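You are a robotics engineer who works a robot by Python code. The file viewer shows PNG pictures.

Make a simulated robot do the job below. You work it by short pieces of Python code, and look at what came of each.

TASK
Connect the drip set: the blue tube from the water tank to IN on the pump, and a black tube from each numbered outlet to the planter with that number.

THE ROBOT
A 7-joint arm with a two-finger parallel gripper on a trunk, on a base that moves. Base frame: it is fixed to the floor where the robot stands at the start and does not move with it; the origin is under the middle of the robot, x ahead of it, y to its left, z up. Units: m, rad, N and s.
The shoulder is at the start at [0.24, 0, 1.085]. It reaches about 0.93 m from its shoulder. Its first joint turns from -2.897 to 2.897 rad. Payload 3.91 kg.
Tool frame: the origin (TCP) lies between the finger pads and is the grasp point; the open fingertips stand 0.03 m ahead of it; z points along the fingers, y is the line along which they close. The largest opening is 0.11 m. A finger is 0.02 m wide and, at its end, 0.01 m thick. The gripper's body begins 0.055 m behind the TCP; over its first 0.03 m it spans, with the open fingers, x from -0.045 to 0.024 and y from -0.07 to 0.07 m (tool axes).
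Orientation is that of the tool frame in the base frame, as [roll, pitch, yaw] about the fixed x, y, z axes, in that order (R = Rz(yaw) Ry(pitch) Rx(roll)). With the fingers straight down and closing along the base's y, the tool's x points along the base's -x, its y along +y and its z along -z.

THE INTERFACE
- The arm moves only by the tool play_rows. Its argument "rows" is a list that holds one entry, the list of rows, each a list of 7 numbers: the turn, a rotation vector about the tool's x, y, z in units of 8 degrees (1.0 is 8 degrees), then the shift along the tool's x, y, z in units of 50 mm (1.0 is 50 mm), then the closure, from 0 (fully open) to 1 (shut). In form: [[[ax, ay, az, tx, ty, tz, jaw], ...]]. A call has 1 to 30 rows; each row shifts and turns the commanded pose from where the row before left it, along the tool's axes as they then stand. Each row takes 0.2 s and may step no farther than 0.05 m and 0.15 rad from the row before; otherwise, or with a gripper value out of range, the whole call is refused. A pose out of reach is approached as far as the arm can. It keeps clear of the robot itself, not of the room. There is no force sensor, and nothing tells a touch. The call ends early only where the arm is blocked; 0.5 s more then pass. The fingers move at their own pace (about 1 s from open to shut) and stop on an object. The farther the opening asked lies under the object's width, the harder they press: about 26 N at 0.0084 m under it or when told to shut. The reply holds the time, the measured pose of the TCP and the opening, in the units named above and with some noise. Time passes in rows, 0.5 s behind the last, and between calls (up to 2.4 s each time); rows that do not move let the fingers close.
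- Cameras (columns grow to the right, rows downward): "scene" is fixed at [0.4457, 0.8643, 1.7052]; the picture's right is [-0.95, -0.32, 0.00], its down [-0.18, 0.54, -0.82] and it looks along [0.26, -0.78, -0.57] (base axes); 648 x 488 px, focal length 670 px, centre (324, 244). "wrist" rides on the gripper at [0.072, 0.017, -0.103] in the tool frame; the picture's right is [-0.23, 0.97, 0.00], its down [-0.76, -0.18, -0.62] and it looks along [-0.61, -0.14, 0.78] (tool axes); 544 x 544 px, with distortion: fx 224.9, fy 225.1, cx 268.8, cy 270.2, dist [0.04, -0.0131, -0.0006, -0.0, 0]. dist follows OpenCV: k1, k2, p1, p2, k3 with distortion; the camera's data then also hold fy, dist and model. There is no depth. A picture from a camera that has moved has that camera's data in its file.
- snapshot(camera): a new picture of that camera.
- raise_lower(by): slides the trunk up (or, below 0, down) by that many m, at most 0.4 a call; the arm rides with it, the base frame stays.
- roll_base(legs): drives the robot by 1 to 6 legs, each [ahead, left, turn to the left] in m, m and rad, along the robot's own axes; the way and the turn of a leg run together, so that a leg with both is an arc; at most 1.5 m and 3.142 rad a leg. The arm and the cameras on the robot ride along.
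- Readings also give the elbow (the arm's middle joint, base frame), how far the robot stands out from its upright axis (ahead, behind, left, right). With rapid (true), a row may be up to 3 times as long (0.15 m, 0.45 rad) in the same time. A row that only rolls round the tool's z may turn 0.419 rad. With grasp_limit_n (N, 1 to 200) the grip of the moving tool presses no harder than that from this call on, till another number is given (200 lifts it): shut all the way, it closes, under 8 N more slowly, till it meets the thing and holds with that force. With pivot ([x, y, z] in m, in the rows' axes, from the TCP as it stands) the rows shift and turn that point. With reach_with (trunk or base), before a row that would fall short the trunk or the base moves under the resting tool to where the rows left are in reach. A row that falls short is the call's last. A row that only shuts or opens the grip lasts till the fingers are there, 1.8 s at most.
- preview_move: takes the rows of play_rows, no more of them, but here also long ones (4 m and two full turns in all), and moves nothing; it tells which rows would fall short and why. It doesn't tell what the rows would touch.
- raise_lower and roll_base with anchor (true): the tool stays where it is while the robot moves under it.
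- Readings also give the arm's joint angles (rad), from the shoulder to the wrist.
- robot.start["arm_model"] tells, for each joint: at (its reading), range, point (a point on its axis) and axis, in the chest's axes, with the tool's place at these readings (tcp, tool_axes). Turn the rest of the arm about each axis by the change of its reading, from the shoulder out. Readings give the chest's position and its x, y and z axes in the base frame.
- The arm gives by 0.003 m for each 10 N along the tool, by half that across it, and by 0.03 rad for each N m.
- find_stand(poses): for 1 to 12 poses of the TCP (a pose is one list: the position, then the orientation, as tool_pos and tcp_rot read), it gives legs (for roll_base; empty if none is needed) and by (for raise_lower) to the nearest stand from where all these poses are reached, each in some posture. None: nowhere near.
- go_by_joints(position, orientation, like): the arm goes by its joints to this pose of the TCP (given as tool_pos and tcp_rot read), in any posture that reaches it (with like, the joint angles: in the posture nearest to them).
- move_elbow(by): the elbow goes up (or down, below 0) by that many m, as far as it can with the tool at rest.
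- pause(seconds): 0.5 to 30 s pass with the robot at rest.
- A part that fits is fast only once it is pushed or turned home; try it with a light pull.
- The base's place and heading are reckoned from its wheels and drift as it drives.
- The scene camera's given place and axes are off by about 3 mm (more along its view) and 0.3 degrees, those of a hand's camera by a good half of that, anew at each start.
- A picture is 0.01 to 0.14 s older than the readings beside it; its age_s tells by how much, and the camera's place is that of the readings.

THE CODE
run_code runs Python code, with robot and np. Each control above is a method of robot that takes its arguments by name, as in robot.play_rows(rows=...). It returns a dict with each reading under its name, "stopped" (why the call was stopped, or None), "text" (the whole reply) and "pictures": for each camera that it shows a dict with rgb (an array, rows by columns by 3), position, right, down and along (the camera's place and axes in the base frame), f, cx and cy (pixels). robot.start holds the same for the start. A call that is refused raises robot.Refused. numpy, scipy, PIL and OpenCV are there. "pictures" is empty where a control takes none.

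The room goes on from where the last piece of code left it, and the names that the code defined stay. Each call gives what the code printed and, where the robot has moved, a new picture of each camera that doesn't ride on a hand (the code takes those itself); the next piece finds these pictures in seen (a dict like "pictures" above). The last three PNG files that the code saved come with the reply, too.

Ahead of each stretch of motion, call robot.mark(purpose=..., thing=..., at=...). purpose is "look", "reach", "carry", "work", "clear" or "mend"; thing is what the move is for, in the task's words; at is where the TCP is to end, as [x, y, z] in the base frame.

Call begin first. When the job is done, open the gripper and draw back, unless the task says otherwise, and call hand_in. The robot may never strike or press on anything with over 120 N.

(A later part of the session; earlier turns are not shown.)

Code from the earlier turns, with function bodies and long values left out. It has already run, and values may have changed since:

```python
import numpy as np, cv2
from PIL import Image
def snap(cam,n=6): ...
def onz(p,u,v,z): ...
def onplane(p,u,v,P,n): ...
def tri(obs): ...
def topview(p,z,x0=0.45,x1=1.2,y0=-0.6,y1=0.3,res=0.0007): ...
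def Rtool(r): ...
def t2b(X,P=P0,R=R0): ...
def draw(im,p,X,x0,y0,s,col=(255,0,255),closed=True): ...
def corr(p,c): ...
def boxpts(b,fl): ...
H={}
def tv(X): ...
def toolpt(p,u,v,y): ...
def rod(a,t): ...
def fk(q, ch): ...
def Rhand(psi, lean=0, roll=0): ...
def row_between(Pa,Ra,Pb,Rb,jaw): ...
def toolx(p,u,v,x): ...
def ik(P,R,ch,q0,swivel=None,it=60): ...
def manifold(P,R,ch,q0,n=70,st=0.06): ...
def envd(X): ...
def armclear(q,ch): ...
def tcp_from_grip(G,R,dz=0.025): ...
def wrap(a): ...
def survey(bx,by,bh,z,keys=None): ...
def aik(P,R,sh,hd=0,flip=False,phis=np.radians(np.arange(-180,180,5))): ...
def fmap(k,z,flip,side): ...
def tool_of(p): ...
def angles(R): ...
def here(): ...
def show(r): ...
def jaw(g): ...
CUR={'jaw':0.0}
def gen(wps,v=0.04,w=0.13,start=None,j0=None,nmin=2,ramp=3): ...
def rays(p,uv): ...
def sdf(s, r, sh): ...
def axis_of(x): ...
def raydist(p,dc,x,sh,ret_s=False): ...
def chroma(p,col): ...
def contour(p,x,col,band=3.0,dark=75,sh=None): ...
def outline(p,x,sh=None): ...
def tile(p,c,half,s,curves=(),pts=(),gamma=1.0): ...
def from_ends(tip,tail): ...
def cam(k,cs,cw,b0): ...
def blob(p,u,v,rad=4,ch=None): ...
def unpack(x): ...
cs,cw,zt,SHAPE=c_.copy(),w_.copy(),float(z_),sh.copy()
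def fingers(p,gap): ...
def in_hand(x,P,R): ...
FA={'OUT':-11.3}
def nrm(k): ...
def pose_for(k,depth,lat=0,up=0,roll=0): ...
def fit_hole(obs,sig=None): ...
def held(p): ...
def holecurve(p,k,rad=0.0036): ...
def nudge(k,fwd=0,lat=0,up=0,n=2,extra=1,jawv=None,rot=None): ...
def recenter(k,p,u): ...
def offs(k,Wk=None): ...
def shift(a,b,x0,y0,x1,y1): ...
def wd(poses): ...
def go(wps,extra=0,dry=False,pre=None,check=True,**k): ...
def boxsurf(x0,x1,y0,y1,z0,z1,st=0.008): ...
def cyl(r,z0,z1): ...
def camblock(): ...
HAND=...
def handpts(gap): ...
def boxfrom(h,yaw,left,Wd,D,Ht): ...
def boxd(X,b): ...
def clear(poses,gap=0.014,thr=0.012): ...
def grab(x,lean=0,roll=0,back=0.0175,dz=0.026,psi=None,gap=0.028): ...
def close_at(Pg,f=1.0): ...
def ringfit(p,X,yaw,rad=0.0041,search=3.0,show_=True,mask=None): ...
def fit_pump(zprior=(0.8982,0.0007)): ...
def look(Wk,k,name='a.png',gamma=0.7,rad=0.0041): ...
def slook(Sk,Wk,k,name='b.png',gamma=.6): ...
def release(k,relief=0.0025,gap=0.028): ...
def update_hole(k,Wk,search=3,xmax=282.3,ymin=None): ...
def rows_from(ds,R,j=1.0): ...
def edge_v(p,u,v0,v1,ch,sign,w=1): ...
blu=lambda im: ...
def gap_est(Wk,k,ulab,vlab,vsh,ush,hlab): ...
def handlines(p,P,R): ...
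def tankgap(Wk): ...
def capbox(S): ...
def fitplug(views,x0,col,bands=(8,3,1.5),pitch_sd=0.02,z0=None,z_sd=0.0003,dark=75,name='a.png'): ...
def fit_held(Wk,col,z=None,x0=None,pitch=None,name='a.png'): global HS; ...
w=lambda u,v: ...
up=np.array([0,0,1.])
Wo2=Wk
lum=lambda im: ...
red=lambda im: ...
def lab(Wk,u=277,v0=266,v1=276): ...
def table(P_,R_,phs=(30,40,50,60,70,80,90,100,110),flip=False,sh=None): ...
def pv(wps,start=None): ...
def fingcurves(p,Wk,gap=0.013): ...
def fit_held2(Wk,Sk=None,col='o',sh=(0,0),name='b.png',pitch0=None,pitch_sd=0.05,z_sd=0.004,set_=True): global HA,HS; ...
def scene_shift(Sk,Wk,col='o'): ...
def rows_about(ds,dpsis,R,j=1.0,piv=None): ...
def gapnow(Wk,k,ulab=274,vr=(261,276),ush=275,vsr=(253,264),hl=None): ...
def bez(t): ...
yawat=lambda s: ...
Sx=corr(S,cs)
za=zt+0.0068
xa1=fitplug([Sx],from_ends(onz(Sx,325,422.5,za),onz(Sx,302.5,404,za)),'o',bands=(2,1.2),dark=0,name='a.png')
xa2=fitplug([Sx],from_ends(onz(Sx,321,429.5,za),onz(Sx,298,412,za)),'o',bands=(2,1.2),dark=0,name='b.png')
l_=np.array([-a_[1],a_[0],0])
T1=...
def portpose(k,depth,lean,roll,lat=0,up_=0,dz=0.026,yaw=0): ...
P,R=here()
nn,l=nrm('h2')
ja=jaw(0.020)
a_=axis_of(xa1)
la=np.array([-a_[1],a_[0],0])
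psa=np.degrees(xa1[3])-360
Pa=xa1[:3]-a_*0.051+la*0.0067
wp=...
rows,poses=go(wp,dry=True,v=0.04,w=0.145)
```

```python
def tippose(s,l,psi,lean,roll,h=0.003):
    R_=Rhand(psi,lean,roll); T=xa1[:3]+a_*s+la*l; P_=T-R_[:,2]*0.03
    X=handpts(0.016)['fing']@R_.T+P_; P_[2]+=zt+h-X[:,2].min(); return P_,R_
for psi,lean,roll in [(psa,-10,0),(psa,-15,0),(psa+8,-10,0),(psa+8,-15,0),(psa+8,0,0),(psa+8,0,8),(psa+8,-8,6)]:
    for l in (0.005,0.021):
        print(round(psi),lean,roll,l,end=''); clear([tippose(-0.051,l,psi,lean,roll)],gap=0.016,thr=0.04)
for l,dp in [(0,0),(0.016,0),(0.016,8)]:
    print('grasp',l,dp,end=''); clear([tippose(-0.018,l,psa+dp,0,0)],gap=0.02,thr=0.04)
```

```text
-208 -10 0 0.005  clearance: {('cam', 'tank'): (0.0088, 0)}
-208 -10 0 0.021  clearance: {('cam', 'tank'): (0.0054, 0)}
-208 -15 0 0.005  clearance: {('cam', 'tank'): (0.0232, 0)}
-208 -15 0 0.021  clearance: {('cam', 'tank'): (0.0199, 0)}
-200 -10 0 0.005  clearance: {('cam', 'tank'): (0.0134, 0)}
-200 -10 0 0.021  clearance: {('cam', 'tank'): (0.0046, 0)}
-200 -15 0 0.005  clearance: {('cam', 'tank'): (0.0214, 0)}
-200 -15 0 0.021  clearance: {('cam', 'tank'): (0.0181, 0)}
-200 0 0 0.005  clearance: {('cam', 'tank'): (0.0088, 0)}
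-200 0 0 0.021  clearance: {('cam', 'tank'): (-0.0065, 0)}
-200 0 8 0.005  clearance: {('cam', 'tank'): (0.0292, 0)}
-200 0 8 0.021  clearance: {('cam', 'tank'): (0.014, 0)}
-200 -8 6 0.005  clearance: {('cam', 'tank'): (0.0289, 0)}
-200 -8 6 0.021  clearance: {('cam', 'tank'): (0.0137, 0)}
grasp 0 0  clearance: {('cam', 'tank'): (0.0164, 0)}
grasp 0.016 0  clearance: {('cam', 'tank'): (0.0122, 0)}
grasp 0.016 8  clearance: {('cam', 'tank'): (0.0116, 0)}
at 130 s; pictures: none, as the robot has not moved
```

```python
ja=jaw(0.018); Aa=(psa+3,-15,0); Pa,Ra=tippose(-0.053,0.0057,*Aa)
P,R=here()
def mkwp(P,R): return [(P-R[:,2]*0.025+[0.002,0,0],(-20,15,-14),jaw(0.028)),([0.612,-0.215,1.0],(-40,10,-12),jaw(0.026)),([0.655,-0.09,1.045],(-100,2,-4),ja),([0.69,0.05,1.04],(-160,-6,0),ja),([0.715,0.125,0.975],(-196,-13,0),ja),(Pa+[0,0,0.025],Aa,ja)]
rows,poses=go(mkwp(P,R),dry=True,v=0.04,w=0.145); c=clear(poses,gap=0.024,thr=0.02)
if 'every row' in robot.preview_move(rows=[rows])['text'] and all(v[0]>0.01 or v[1]<2 for v in c.values()):
    robot.mark(purpose='clear',thing='black tube plug in planter 2',at=[float(i) for i in P-R[:,2]*0.025])
    j=jaw(0.028); r=robot.play_rows(rows=[rows_from([nn*0.002-up*0.0035],R)+[[0,0,0,0,0,0,j]]]); CUR['jaw']=j; show(r)
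    robot.mark(purpose='reach',thing='black tube plug for outlet 1',at=[float(i) for i in Pa])
    go(mkwp(*here()),v=0.04,w=0.145)
    S=snap('scene'); Wk=snap('wrist'); p=corr(Wk,cw)
    Image.fromarray(S['rgb'][130:450,150:560]).resize((1230,960),Image.LANCZOS).save('b.png')
    Image.fromarray(Wk['rgb']).resize((1088,1088),Image.LANCZOS).save('c.png')
    Image.fromarray(tile(p,(270,225),75,7,[outline(p,xa1),outline(p,xa2)],gamma=.8)).save('a.png')
```

```text
27 rows every row is in reach [0.327, 0.322, 0.319, 0.321, 0.324, 0.328, 0.333, 0.339, 0.344, 0.348, 0.35, 0.35, 0.348, 0.345, 0.341, 0.337, 0.333, 0.33, 0.329, 0.328, 0.328, 0.328, 0.33, 0.335, 0.341, 0.345, 0.347]
  clearance: {('fing', 'p2'): (0.0042, 0)}
t 130.9 stop None | P [ 0.6138 -0.2697  0.9223] ang [-20.36  15.76 -14.7 ] read [0.6158, -0.2684, 0.9245] gap 0.0276 
  q [1.937, 1.855, -1.822, 2.396, -1.957, 1.199, -2.255] elbow [0.2604, -0.3048, 1.2451] chest [0.2539, 0.0291, 1.1534]
t 136.6 stop None | P [0.7209 0.1408 0.9181] ang [155.76 -15.42   0.13] read [0.7215, 0.1405, 0.9188] gap 0.0185 
  q [0.723, 1.82, -1.819, 2.339, -1.808, 1.346, 2.077] elbow [0.6384, -0.1782, 1.2382] chest [0.2542, 0.0301, 1.1581]
  n 27 err mm [-0.2243  2.4181 -0.5743] deg [-0.2942 -0.3294  0.3289]
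at 137 s; pictures: scene, b.png, c.png, a.png
```

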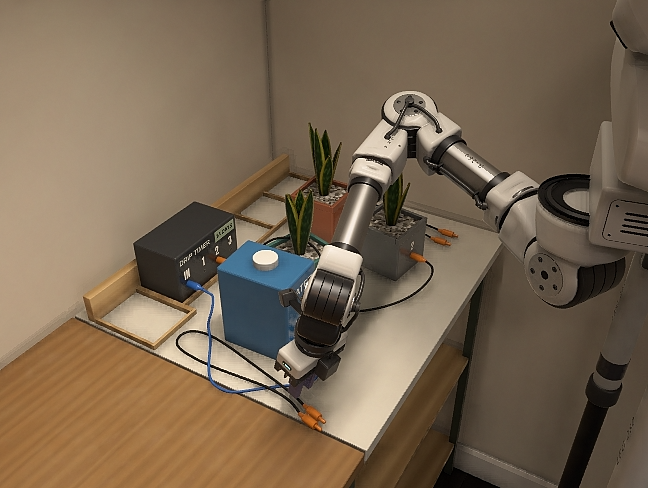

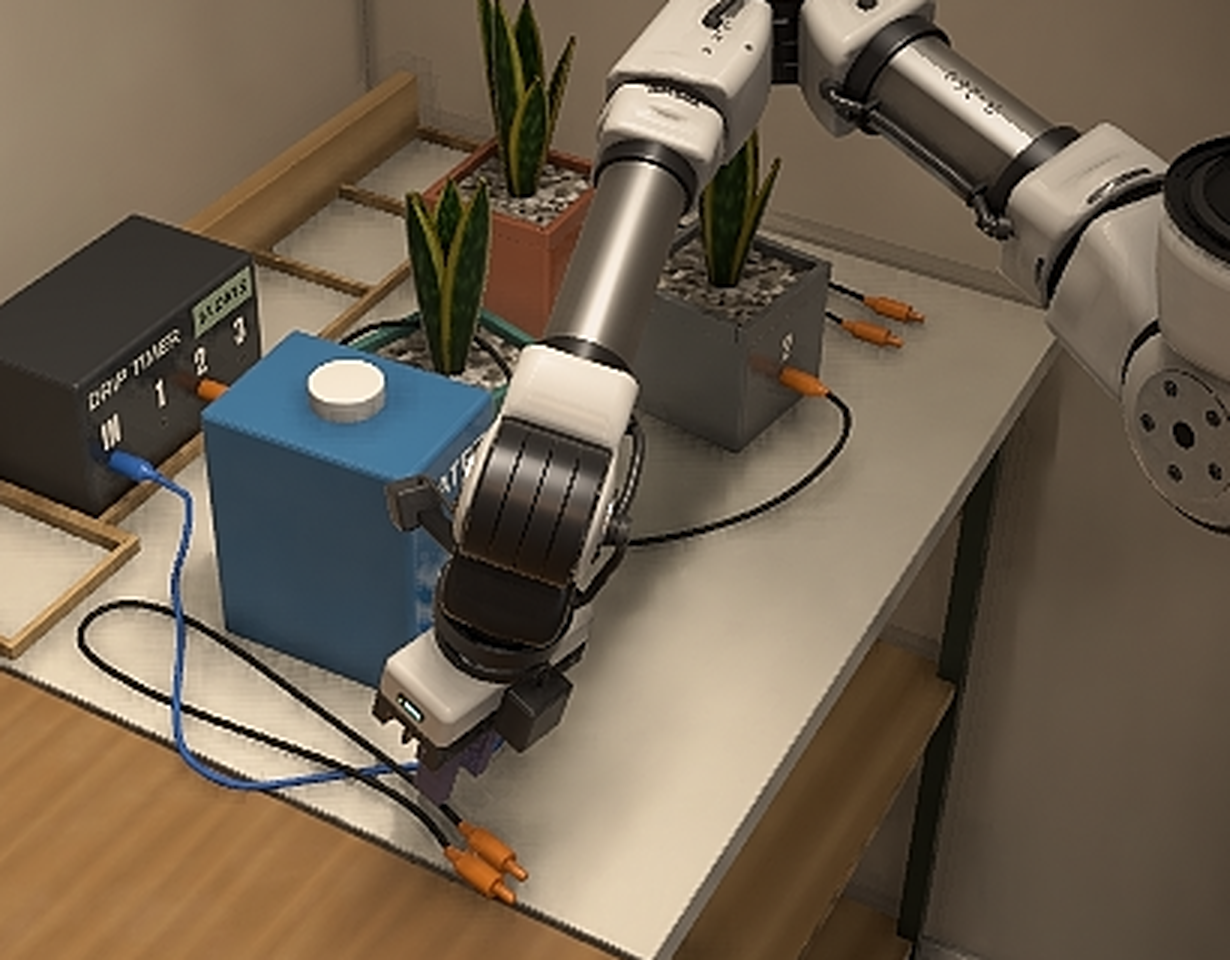

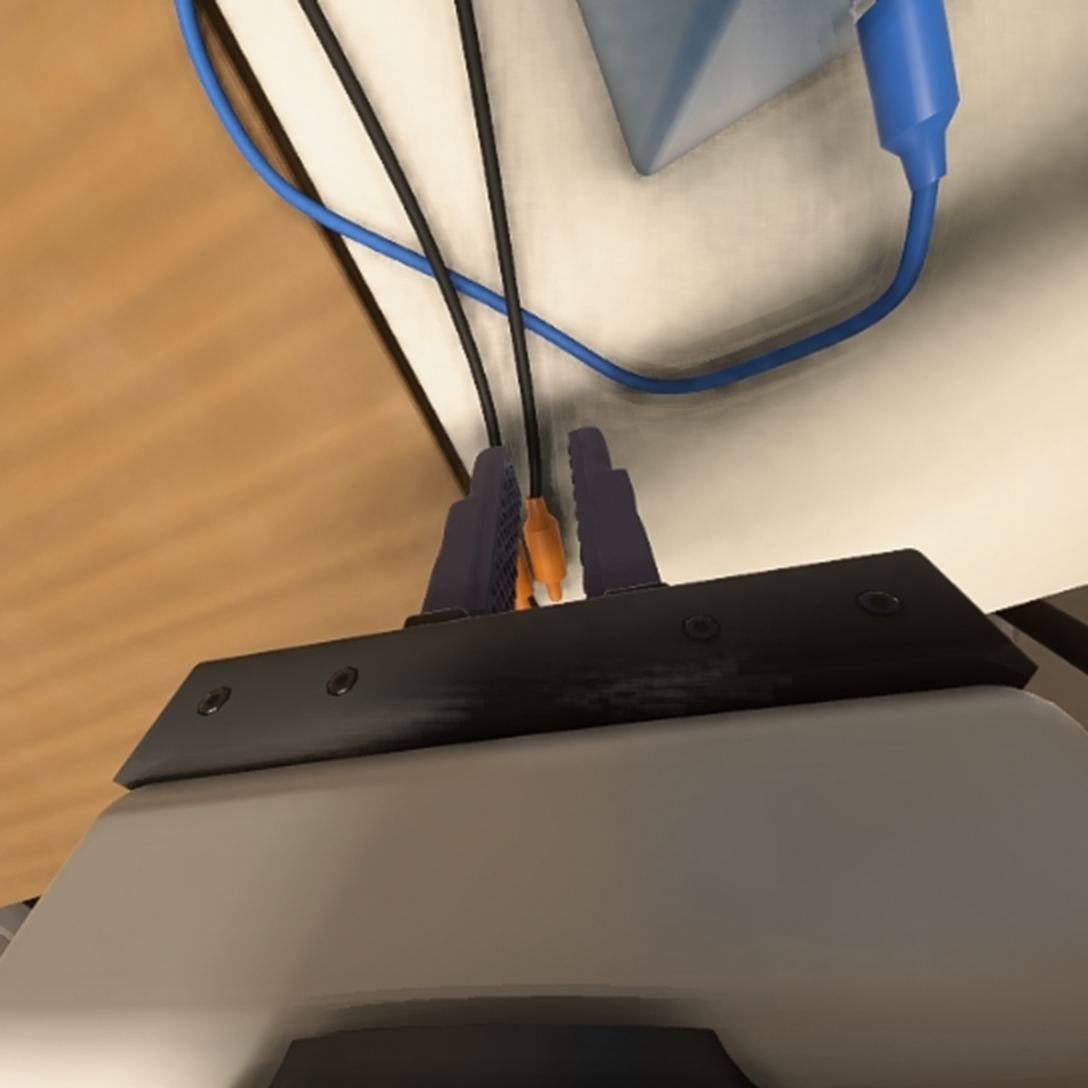

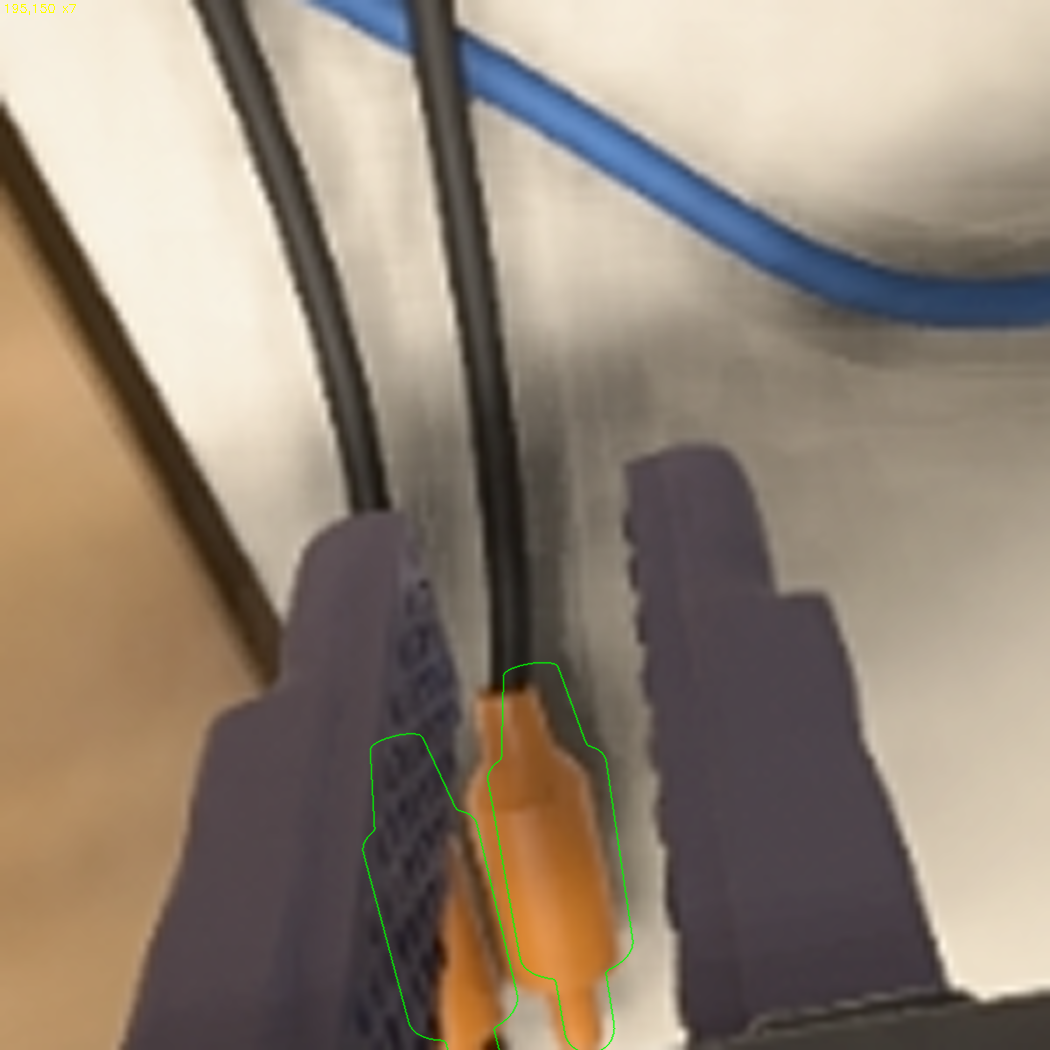

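```python
xa1w=fitplug([p],xa1,'o',name='a.png'); a_=axis_of(xa1w); la=np.array([-a_[1],a_[0],0]); xa1s=xa1; xa1=xa1w
im=p['rgb'].astype(float).mean(2)
def tube_u(v,u0,hw=5):
    row=im[v,u0-hw:u0+hw+1]; bg=min(row[0],row[-1]); w_=np.clip((bg*0.85-row)/(bg*0.85-70),0,1); return (w_*np.arange(u0-hw,u0+hw+1)).sum()/w_.sum()
for v,u in [(246,267),(235,267),(222,266),(210,265),(195,262),(180,260)]:
    X=onz(p,tube_u(v,u),v,zt+0.0068); print('a1',np.round([(X-xa1[:3])@a_*1e3,(X-xa1[:3])@la*1e3],1))
for v,u in [(221,247),(212,245),(200,242),(190,239),(180,235)]:
    X=onz(p,tube_u(v,u),v,zt+0.0068); print('a2',np.round([(X-xa1[:3])@a_*1e3,(X-xa1[:3])@la*1e3],1))
P,R=tool_of(Wk)
for y_ in (-0.00925,-0.01925):
    X=P+R@[0,y_,0.03]; print('finger',np.round([(X-xa1[:3])@a_*1e3,(X-xa1[:3])@la*1e3,(X[2]-zt)*1e3],1))
print(np.degrees(xa1[3]))
```

```text
plug [0.6829 0.1673 0.8659] [154.3  -0.6] bias -0.14 cost 5.9 [100]
a1 [-38.3  -2.1]
a1 [-47.   -0.1]
a1 [-56.8   1.5]
a1 [-65.2   4.3]
a1 [-75.7   4.9]
a1 [-85.7   5.4]
a2 [-59.7 -10.3]
a2 [-66.4 -10.2]
a2 [-75.  -10.2]
a2 [-82.  -10.6]
a2 [-88.9 -11.4]
finger [-53.7  -2.   30.1]
finger [-53.5 -11.9  30. ]
154.33964905263673
at 137 s; pictures: a.png
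```

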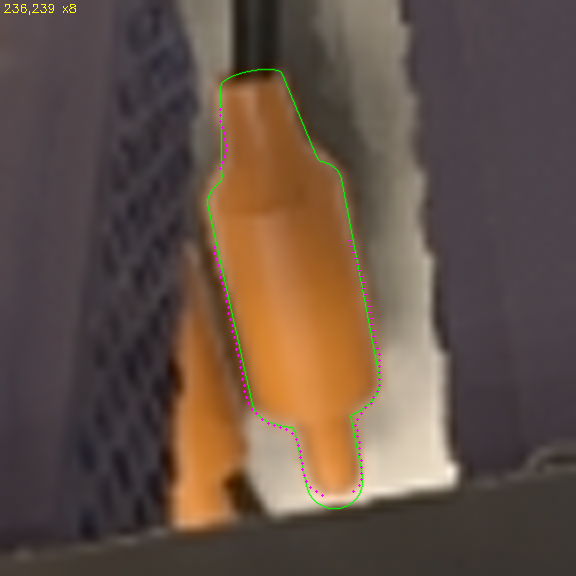

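```python
P,R=here()
Pd=P+[0,0,-0.0238]+a_*0.001-la*0.0003
go([(Pd,(psa+1,-15,0),ja)],v=0.014)
S=snap('scene'); Wk=snap('wrist'); p=corr(Wk,cw); Sx=corr(S,cs)
Image.fromarray(np.hstack([tile(p,(270,240),60,6,gamma=.7),tile(Sx,(300,400),36,10,gamma=.7)])).save('a.png')
```

```text
t 138.0 stop None | P [0.7197 0.1411 0.8968] ang [153.54 -14.95  -0.05] read [0.7201, 0.1398, 0.8971] gap 0.0185 
  q [0.703, 1.782, -1.871, 2.321, -1.857, 1.339, 2.126] elbow [0.642, -0.1727, 1.2263] chest [0.2541, 0.0302, 1.1581]
  n 5 err mm [-0.405  -0.2383  2.4174] deg [0.0673 0.0182 0.1096]
at 138 s; pictures: scene, a.png
```

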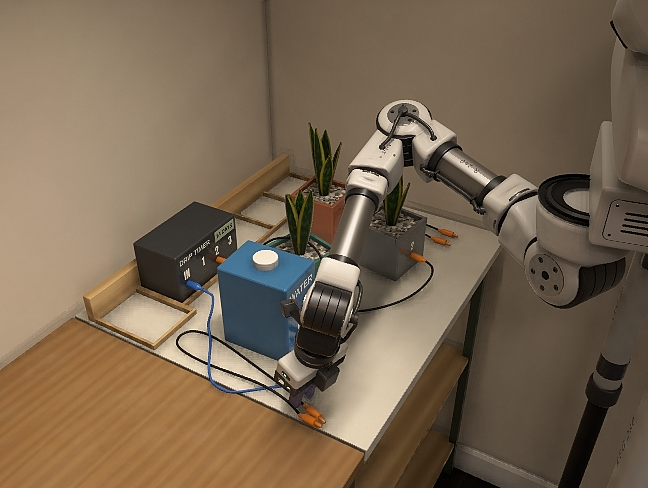

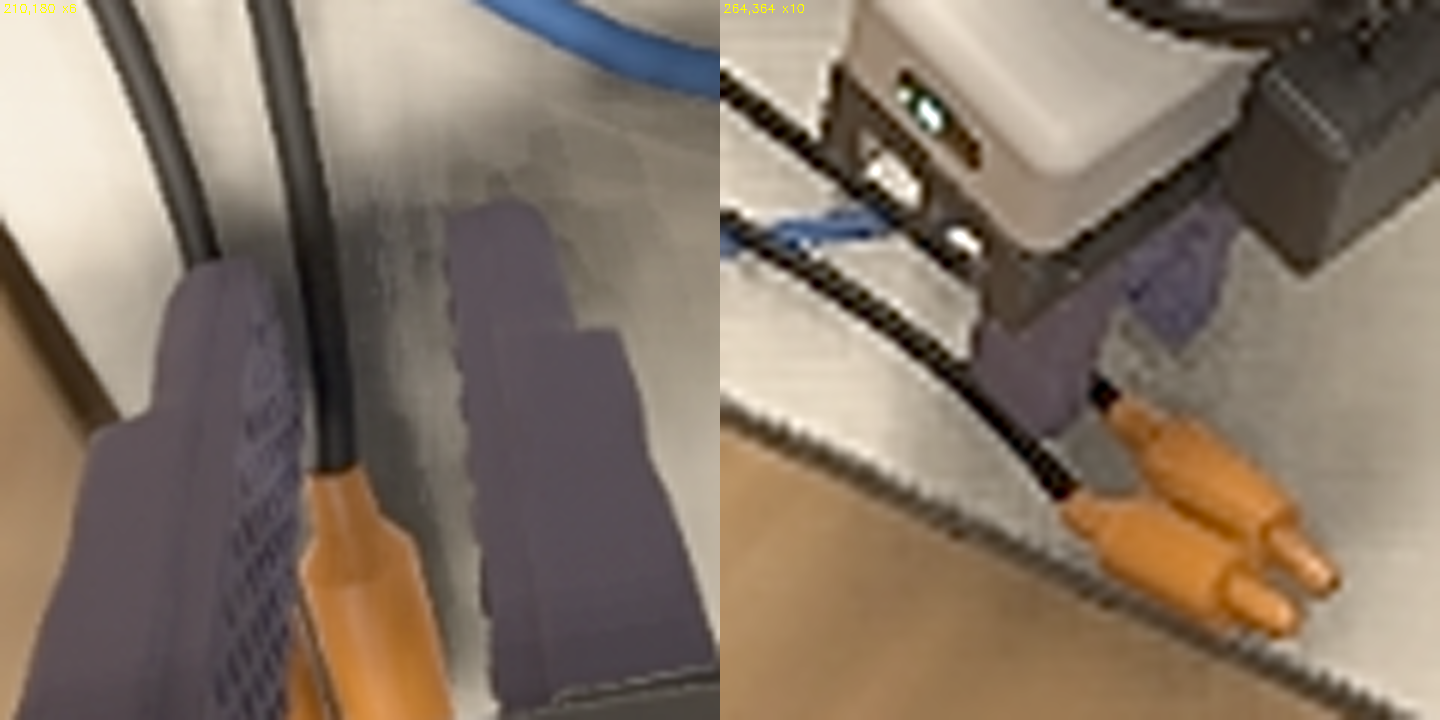

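```python
P,R=here()
go([(P+la*0.019+[0,0,-0.001],(psa+3,-15,0),ja)],v=0.012)
S=snap('scene'); Wk=snap('wrist'); p=corr(Wk,cw); Sx=corr(S,cs)
Image.fromarray(np.hstack([tile(p,(270,250),60,6,gamma=.7),tile(Sx,(305,400),36,10,gamma=.7)])).save('a.png')
```

```text
t 139.3 stop None | P [0.7123 0.1231 0.8952] ang [155.2  -14.69  -0.49] read [0.7138, 0.1227, 0.8959] gap 0.019 
  q [0.768, 1.791, -1.878, 2.368, -1.88, 1.311, 2.087] elbow [0.631, -0.1936, 1.2266] chest [0.254, 0.0303, 1.1582]
  n 5 err mm [ 0.8006 -1.0404 -0.559 ] deg [ 0.5782  0.0729 -0.2342]
at 139 s; pictures: scene, a.png
```

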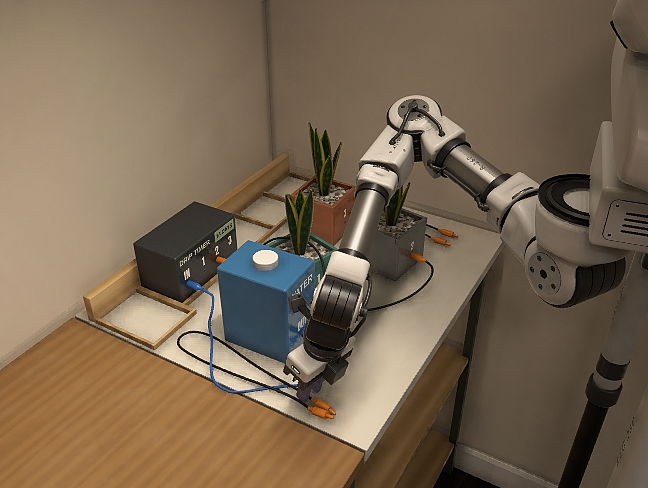

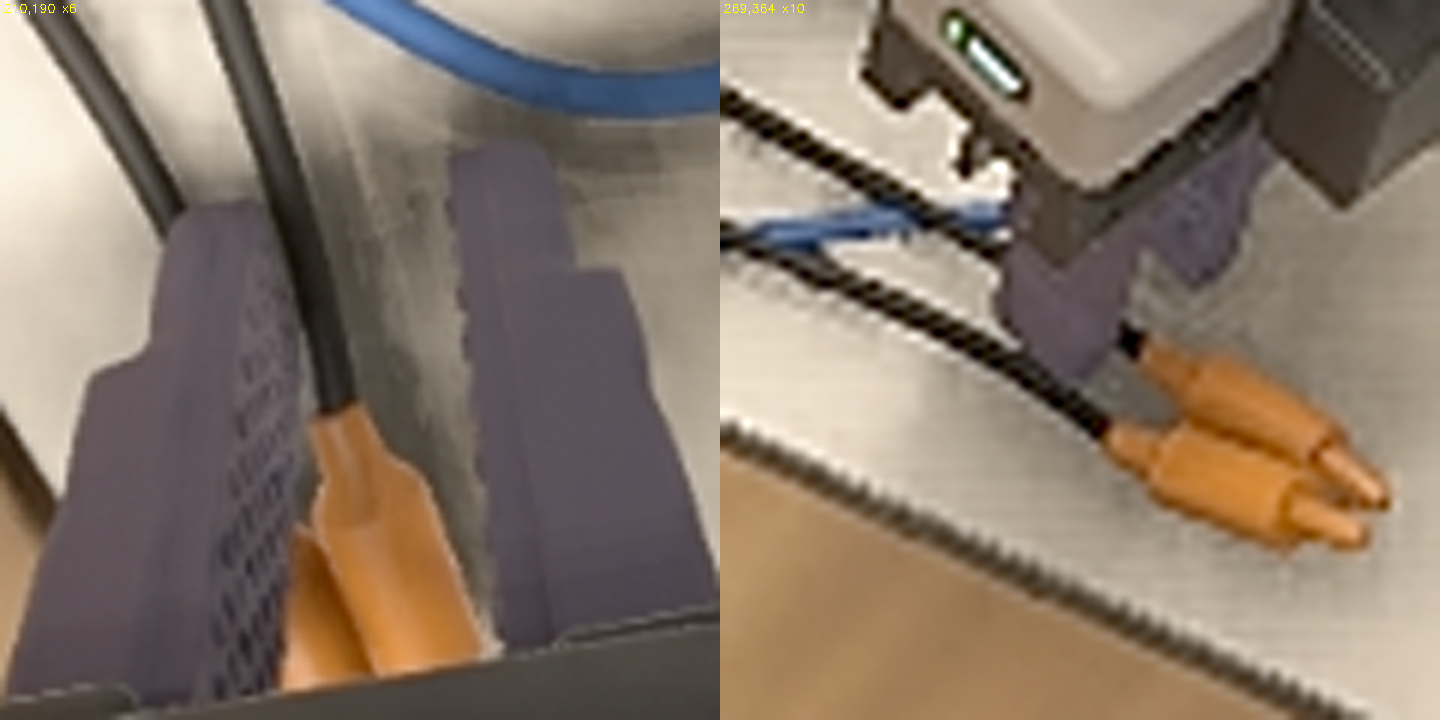

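```python
P,R=here()
robot.mark(purpose='mend',thing='black tube plug for outlet 1, parted from its neighbour',at=[0.668,0.098,float(P[2])])
r=robot.play_rows(rows=[rows_from([[0,0,-0.001]],R,ja)+[[0,0,0,0,0,0,1.0]]]); CUR['jaw']=1.0; show(r)
S=snap('scene'); Wk=snap('wrist'); p=corr(Wk,cw); Sx=corr(S,cs)
Image.fromarray(np.hstack([tile(p,(270,250),60,6,gamma=.7),tile(Sx,(305,400),36,10,gamma=.7)])).save('a.png')
```

```text
t 140.2 stop None | P [0.7137 0.1233 0.8955] ang [155.14 -14.84  -0.3 ] read [0.7135, 0.1233, 0.8953] gap 0.0039 
  q [0.764, 1.791, -1.878, 2.363, -1.876, 1.314, 2.087] elbow [0.63, -0.189, 1.2292] chest [0.254, 0.0303, 1.1581]
at 140 s; pictures: scene, a.png
```

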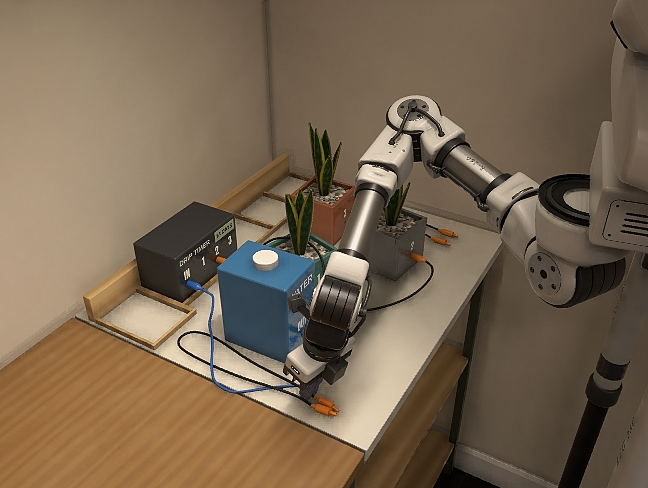

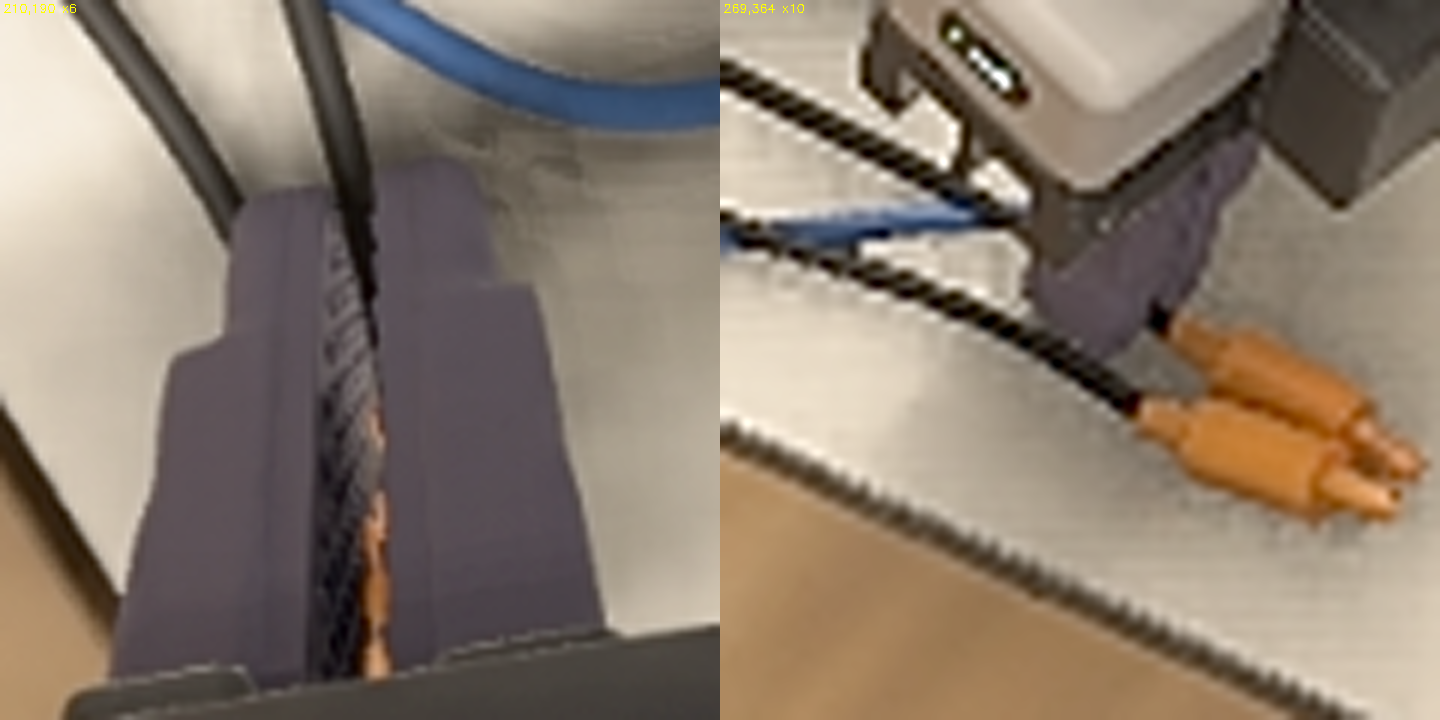

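```python
P,R=here(); d_=np.array([np.cos(np.radians(176)),np.sin(np.radians(176)),0])
Aq=(-192,-6,0); Rq=Rhand(*Aq); T0=P+R[:,2]*0.03
Tq=T0+d_*0.058; Pq=Tq-Rq[:,2]*0.03; Pq[2]=P[2]+0.0035
wp=[(P+d_*0.006+[0,0,0.012],(-204,-14,0),1),((P+Pq)/2+[0,0,0.015],(-198,-10,0),1),(Pq-d_*0.002+[0,0,0.008],(-193,-7,0),1),(Pq,Aq,1)]
rows,poses=go(wp,dry=True,v=0.016); clear(poses,gap=0.004,thr=0.02)
go(wp,v=0.016)
S=snap('scene'); Wk=snap('wrist'); p=corr(Wk,cw); Sx=corr(S,cs)
Image.fromarray(np.hstack([tile(p,(270,230),90,4,gamma=.7),tile(Sx,(330,410),45,8,gamma=.7)])).save('a.png')
```

```text
8 rows every row is in reach [0.337, 0.335, 0.328, 0.32, 0.311, 0.305, 0.306, 0.307]
  clearance: {('cam', 'tank'): (0.0187, 0)}
t 142.2 stop None | P [0.6577 0.1247 0.8968] ang [168.02  -5.8    0.16] read [0.6586, 0.1248, 0.8967] gap 0.0039 
  q [0.838, 1.782, -1.852, 2.463, -1.758, 1.26, 1.852] elbow [0.6136, -0.21, 1.2235] chest [0.2542, 0.0303, 1.1581]
  n 8 err mm [-2.1107 -0.2043 -2.1837] deg [-0.1315  0.2774  0.0226]
at 142 s; pictures: scene, a.png
```

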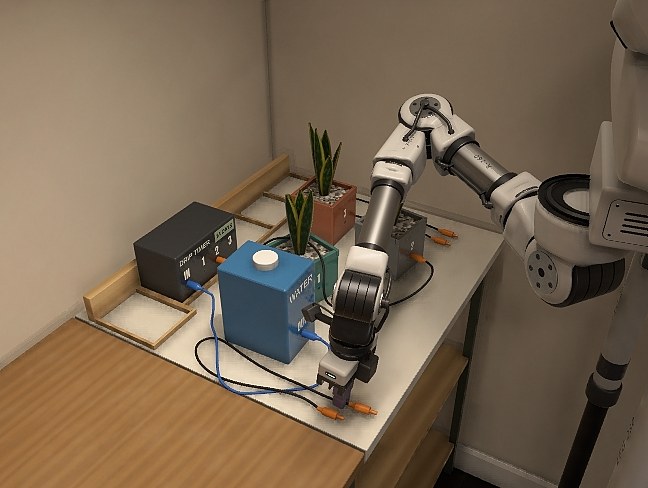

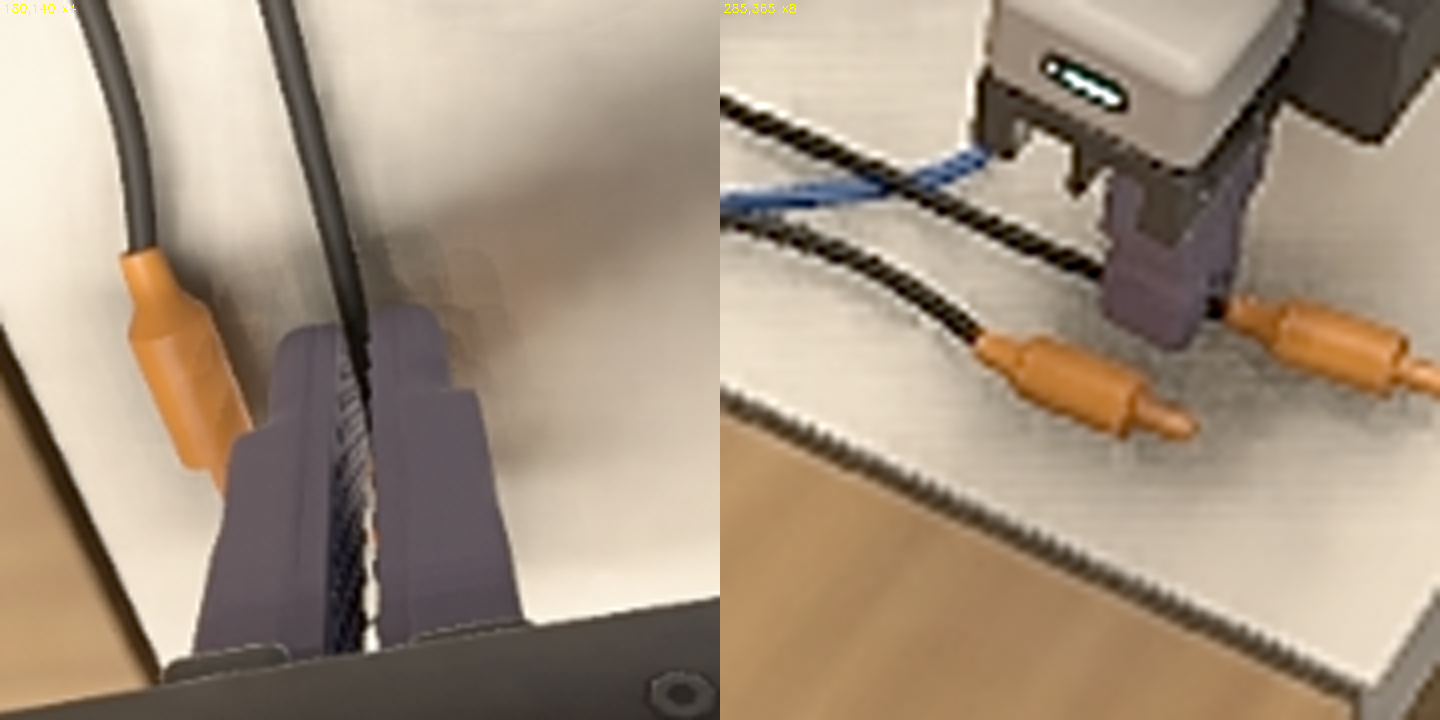

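```python
jo=jaw(0.026); r=robot.play_rows(rows=[[[0,0,0,0,0,0,jo]]]); CUR['jaw']=jo; show(r)
S=snap('scene',3); Wk=snap('wrist',3); p=corr(Wk,cw); Sx=corr(S,cs)
Image.fromarray(np.hstack([tile(p,(270,250),60,6,gamma=.7),tile(Sx,(345,410),45,8,gamma=.7)])).save('b.png')
```

```text
t 142.9 stop None | P [0.6576 0.1248 0.8968] ang [168.03  -5.76   0.19] read [0.6586, 0.1248, 0.8968] gap 0.0259 
  q [0.838, 1.782, -1.852, 2.461, -1.756, 1.26, 1.85] elbow [0.615, -0.2118, 1.2232] chest [0.2542, 0.0302, 1.1581]
at 143 s; pictures: scene, b.png
```

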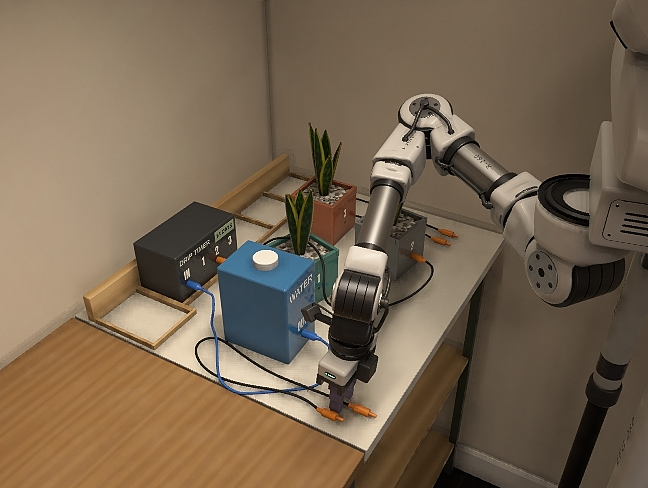

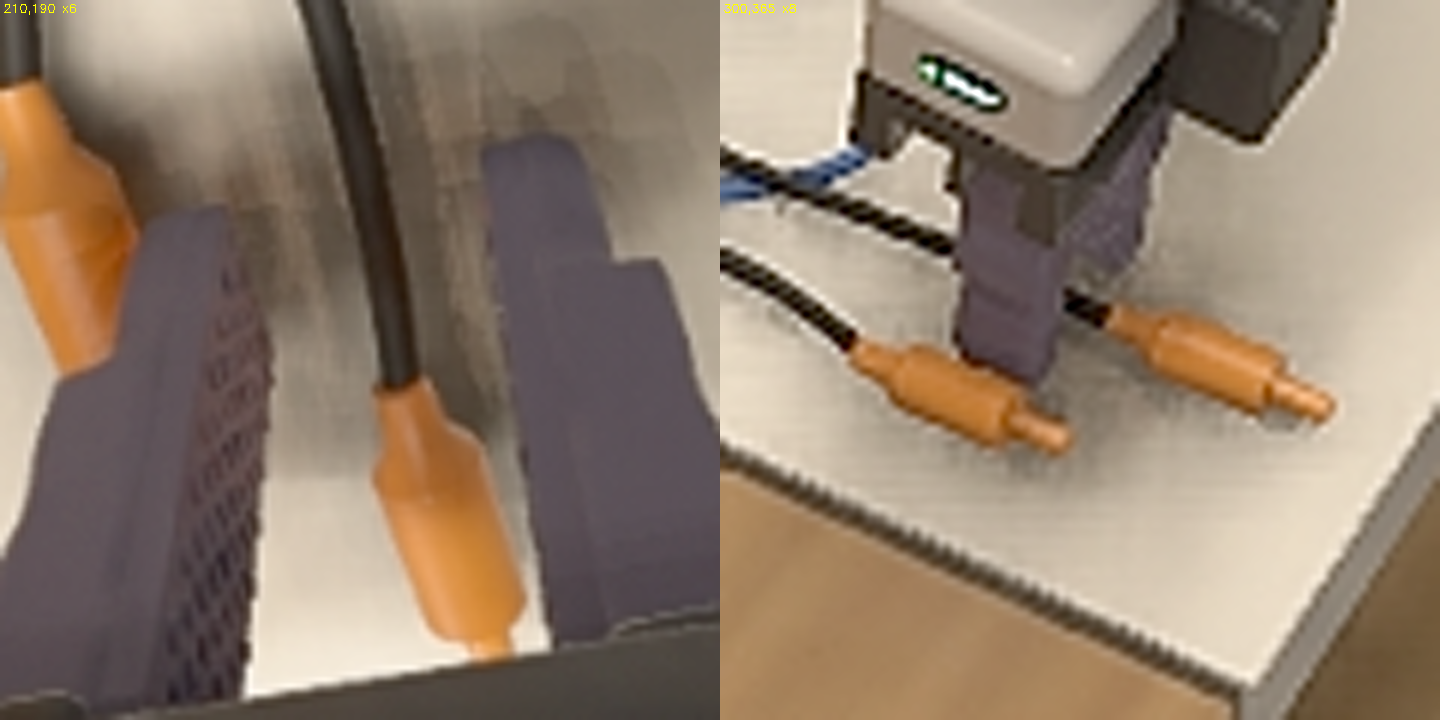

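```python
x0=from_ends(onz(Sx,377,416.3,za),onz(Sx,348.5,405,za))
x1=fitplug([p],x0,'o',bands=(6,3,1.5),dark=0,name='b.png')
Pg,Ag=grab(x1,0,0,back=0.0178,dz=0.0258); P,R=here(); print(Pg,Ag,wd([(Pg,Rhand(*Ag))]))
robot.mark(purpose='reach',thing='black tube plug for outlet 1',at=[float(i) for i in Pg])
if np.linalg.norm(Pg-P)<0.05 and abs(Ag[0]+190)<12:
    go([(Pg,Ag,jo)],v=0.02)
    Wk=snap('wrist',3); x2=fitplug([corr(Wk,cw)],x1,'o',dark=0,name='c.png')
    Pg2,_=grab(x2,0,0,back=0.0178,dz=0.0258); P,R=here(); print('correction',(Pg2-P)*1000)
    if np.linalg.norm(Pg2-P)<0.006:
        close_at(Pg2)
        Wk=snap('wrist'); P,R=tool_of(Wk); HS,HA=in_hand(x2,P,R); print(HS,HA)
        HA=R.T@np.array([np.cos(x2[3]),np.sin(x2[3]),0]); HA[1]=0; HA/=np.linalg.norm(HA); HS[1]=0.0005
        fit_held(Wk,'o')
```

```text
plug [0.608  0.1318 0.8659] [173.3  -0.4] bias 0.18 cost 5.0 [122]
[0.6257 0.1297 0.8918] (np.float64(-186.70476150860569), 0, 0) [0.296]
t 144.7 stop None | P [0.6282 0.1293 0.8916] ang [173.57  -0.31   0.13] read [0.6272, 0.1286, 0.8914] gap 0.0259 
  q [0.84, 1.759, -1.862, 2.492, -1.693, 1.246, 1.761] elbow [0.615, -0.2134, 1.2168] chest [0.2542, 0.0303, 1.1581]
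  n 5 err mm [ 2.4528 -0.328  -0.1841] deg [-0.1665 -0.2948  0.2709]
  plug [0.6102 0.1314 0.8658] [173.   -1.3] bias 0.18 cost 6.7 [167]
correction [-0.2836 -0.1113  0.4146]
t 145.6 stop None | P [0.6249 0.1299 0.8933] ang [173.56  -0.21   0.06] read [0.6256, 0.1281, 0.8929] gap 0.0128 
  q [0.841, 1.761, -1.861, 2.496, -1.691, 1.246, 1.761] elbow [0.6135, -0.2134, 1.2165] chest [0.2542, 0.0302, 1.1581]
  err [-2.9823  0.6677  1.236 ]
[-0.0149  0.0001  0.0274] [-0.9998 -0.0094  0.0182]
  HS [-0.0177  0.0002  0.0274] bias 0.53 103
at 146 s; pictures: scene, b.png, c.png, a.png
```

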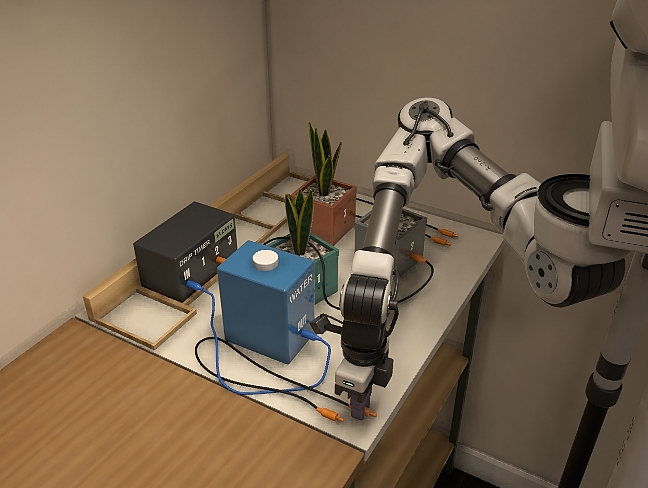

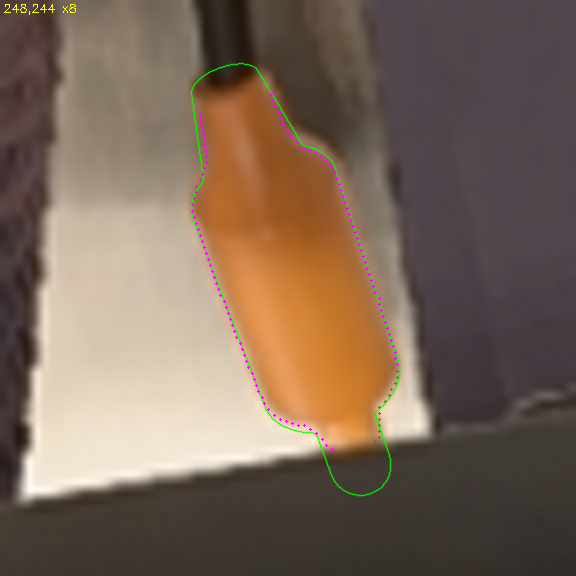

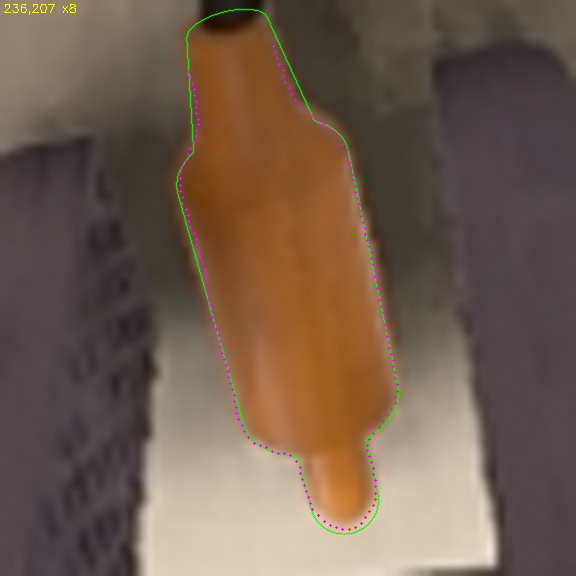

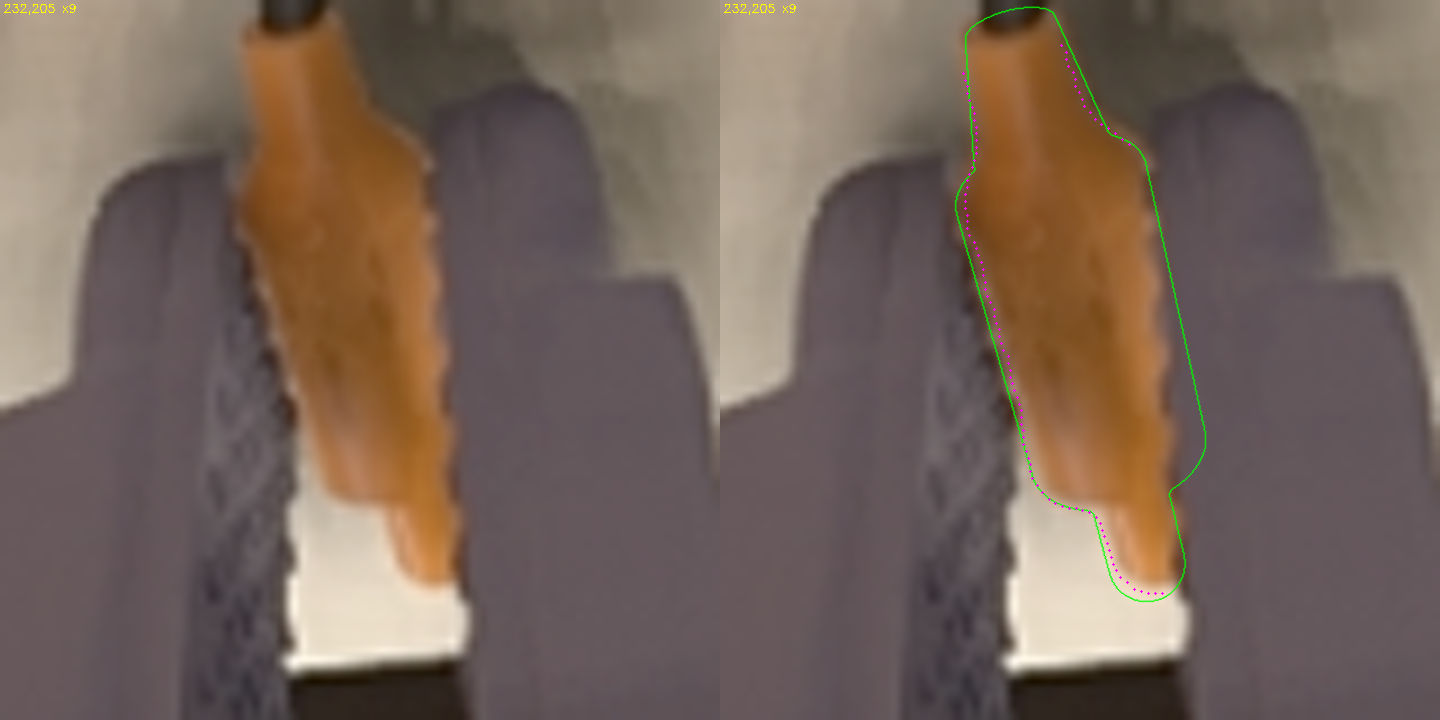

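```python
HS=np.array([-0.0168,0.0004,0.0268]); HA=np.array([-1,0,0.005]); HA/=np.linalg.norm(HA)
# outlet 1 from the pictures taken at outlet 2
p_=corr(Wo2,cw); print(H['o1'],H['o2'])
H['o1']=H['o2']+nrm('o2')[1]*0.0446
Pe,Ae=pose_for('o1',-0.006,lat=0.002,up=0.003); Ae=Ae+[2.5,0,0]; Pe=H['o1']+nrm('o1')[0]*(-0.019)+nrm('o1')[1]*0.003+[0,0,0.003]-Rhand(*Ae)@HS; print(Pe,Ae)
P,R=here()
wp=[(P+[0.002,-0.006,0.03],(-180,0,0),1),([0.642,0.06,0.965],(-135,0,0),1),([0.665,-0.02,1.005],(-85,0,0),1),([0.735,-0.055,1.045],(-35,0,0),1),([0.83,-0.066,1.056],(-15,0,0),1),([0.925,-0.08,1.05],(-10,0,0),1),([0.972,-0.086,1.0],(-9,0,0),1),(Pe+[-0.001,0,0.03],Ae,1),(Pe,Ae,1)]
rows,poses=go(wp,dry=True,v=0.035,w=0.145); c=clear(poses,thr=0.02)
n_,l_=nrm('o1'); print([round(float((P_+R_@(HS+HA*0.0135)-H['o1'])@n_),4) for P_,R_ in poses[-9:]])
table(Pe,Rhand(*Ae),(50,60,70,80))
```

```text
[ 1.0188 -0.0974  0.8977] [ 1.0103 -0.1394  0.8975]
[ 0.9843 -0.0867  0.9272] [-8.9436  0.2865  0.    ]
32 rows every row is in reach [0.293, 0.291, 0.289, 0.288, 0.288, 0.288, 0.289, 0.29, 0.293, 0.296, 0.3, 0.305, 0.312, 0.319, 0.327, 0.337, 0.348, 0.361, 0.376, 0.394, 0.417, 0.449, 0.482, 0.515, 0.548, 0.581, 0.609, 0.626, 0.636, 0.64, 0.641, 0.641]
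  clearance: {('fing', 'tank'): (0.0022, 24), ('body', 'leaf1'): (0.0093, 24), ('fing', 'leaf1'): (0.0196, 23), ('body', 'pump'): (0.0129, 31), ('cam', 'tank'): (0.0043, 31), ('box', 'pump'): (0.0133, 31)}
[-0.1425, -0.1087, -0.0751, -0.0447, -0.0239, -0.0109, -0.0062, -0.0056, -0.0055]
   50 [ 0.64  1.9  -2.2   1.16 -0.98  1.17 -2.7 ] m 0.27 c 0.034 [ 0.649 -0.155  1.252]
   60 [ 0.69  1.82 -2.04  1.16 -1.14  1.26 -2.65] m 0.35 c 0.025 [ 0.645 -0.171  1.228]
   70 [ 0.73  1.73 -1.89  1.16 -1.3   1.35 -2.61] m 0.39 c 0.014 [ 0.642 -0.183  1.201]
   80 [ 0.75  1.63 -1.74  1.16 -1.45  1.44 -2.59] m 0.41 c 0.003 [ 0.639 -0.191  1.173]
at 146 s; pictures: scene
```

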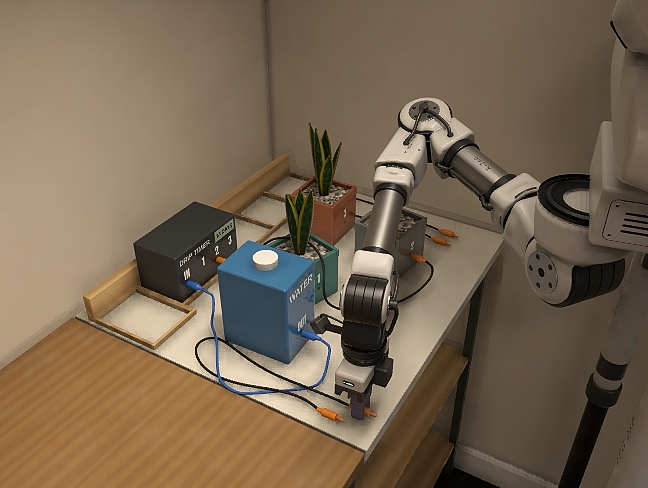

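```python
wp=[(P+[0.002,-0.006,0.03],(-180,0,0),1),([0.642,0.06,0.965],(-135,0,0),1),([0.665,-0.022,1.005],(-85,0,0),1),([0.735,-0.06,1.047],(-35,0,0),1),([0.83,-0.073,1.06],(-15,0,0),1),([0.925,-0.087,1.054],(-10,0,0),1),([0.972,-0.088,1.005],(-9,0,0),1),(Pe+[-0.002,0,0.035],Ae,1)]
rows,poses=go(wp,dry=True,v=0.037,w=0.147); c=clear(poses,thr=0.02)
robot.mark(purpose='carry',thing='black tube to outlet 1',at=[float(i) for i in Pe])
if len(rows)<=30 and all(v[0]>0.007 for v in c.values()):
    go(wp,v=0.037,w=0.147)
    S=snap('scene'); Wk=snap('wrist')
    Image.fromarray(S['rgb'][130:450,120:460]).resize((1020,960),Image.LANCZOS).save('b.png')
    Image.fromarray(Wk['rgb']).resize((1088,1088),Image.LANCZOS).save('c.png')
    fit_held(Wk,'o')
```

```text
30 rows every row is in reach [0.293, 0.291, 0.289, 0.288, 0.288, 0.288, 0.289, 0.291, 0.293, 0.297, 0.301, 0.307, 0.314, 0.322, 0.331, 0.342, 0.354, 0.369, 0.386, 0.406, 0.436, 0.472, 0.507, 0.542, 0.577, 0.608, 0.627, 0.636, 0.639, 0.639]
  clearance: {('fing', 'tank'): (0.0102, 22), ('body', 'leaf1'): (0.0135, 21), ('fing', 'leaf1'): (0.0115, 22)}
t 152.1 stop None | P [ 0.9818 -0.0915  0.9612] ang [-9.18  0.13  0.03] read [0.9832, -0.0899, 0.961] gap 0.0128 
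  q [0.773, 1.599, -1.581, 1.171, -1.543, 1.569, -2.581] elbow [0.636, -0.1968, 1.1651] chest [0.2538, 0.0303, 1.155]
  n 30 err mm [-0.4328 -4.8512 -1.0716] deg [ 0.0597  0.1553 -0.2396]
  HS [-0.0167  0.0007  0.0268] bias 0.46 66
at 152 s; pictures: scene, b.png, c.png, a.png
```

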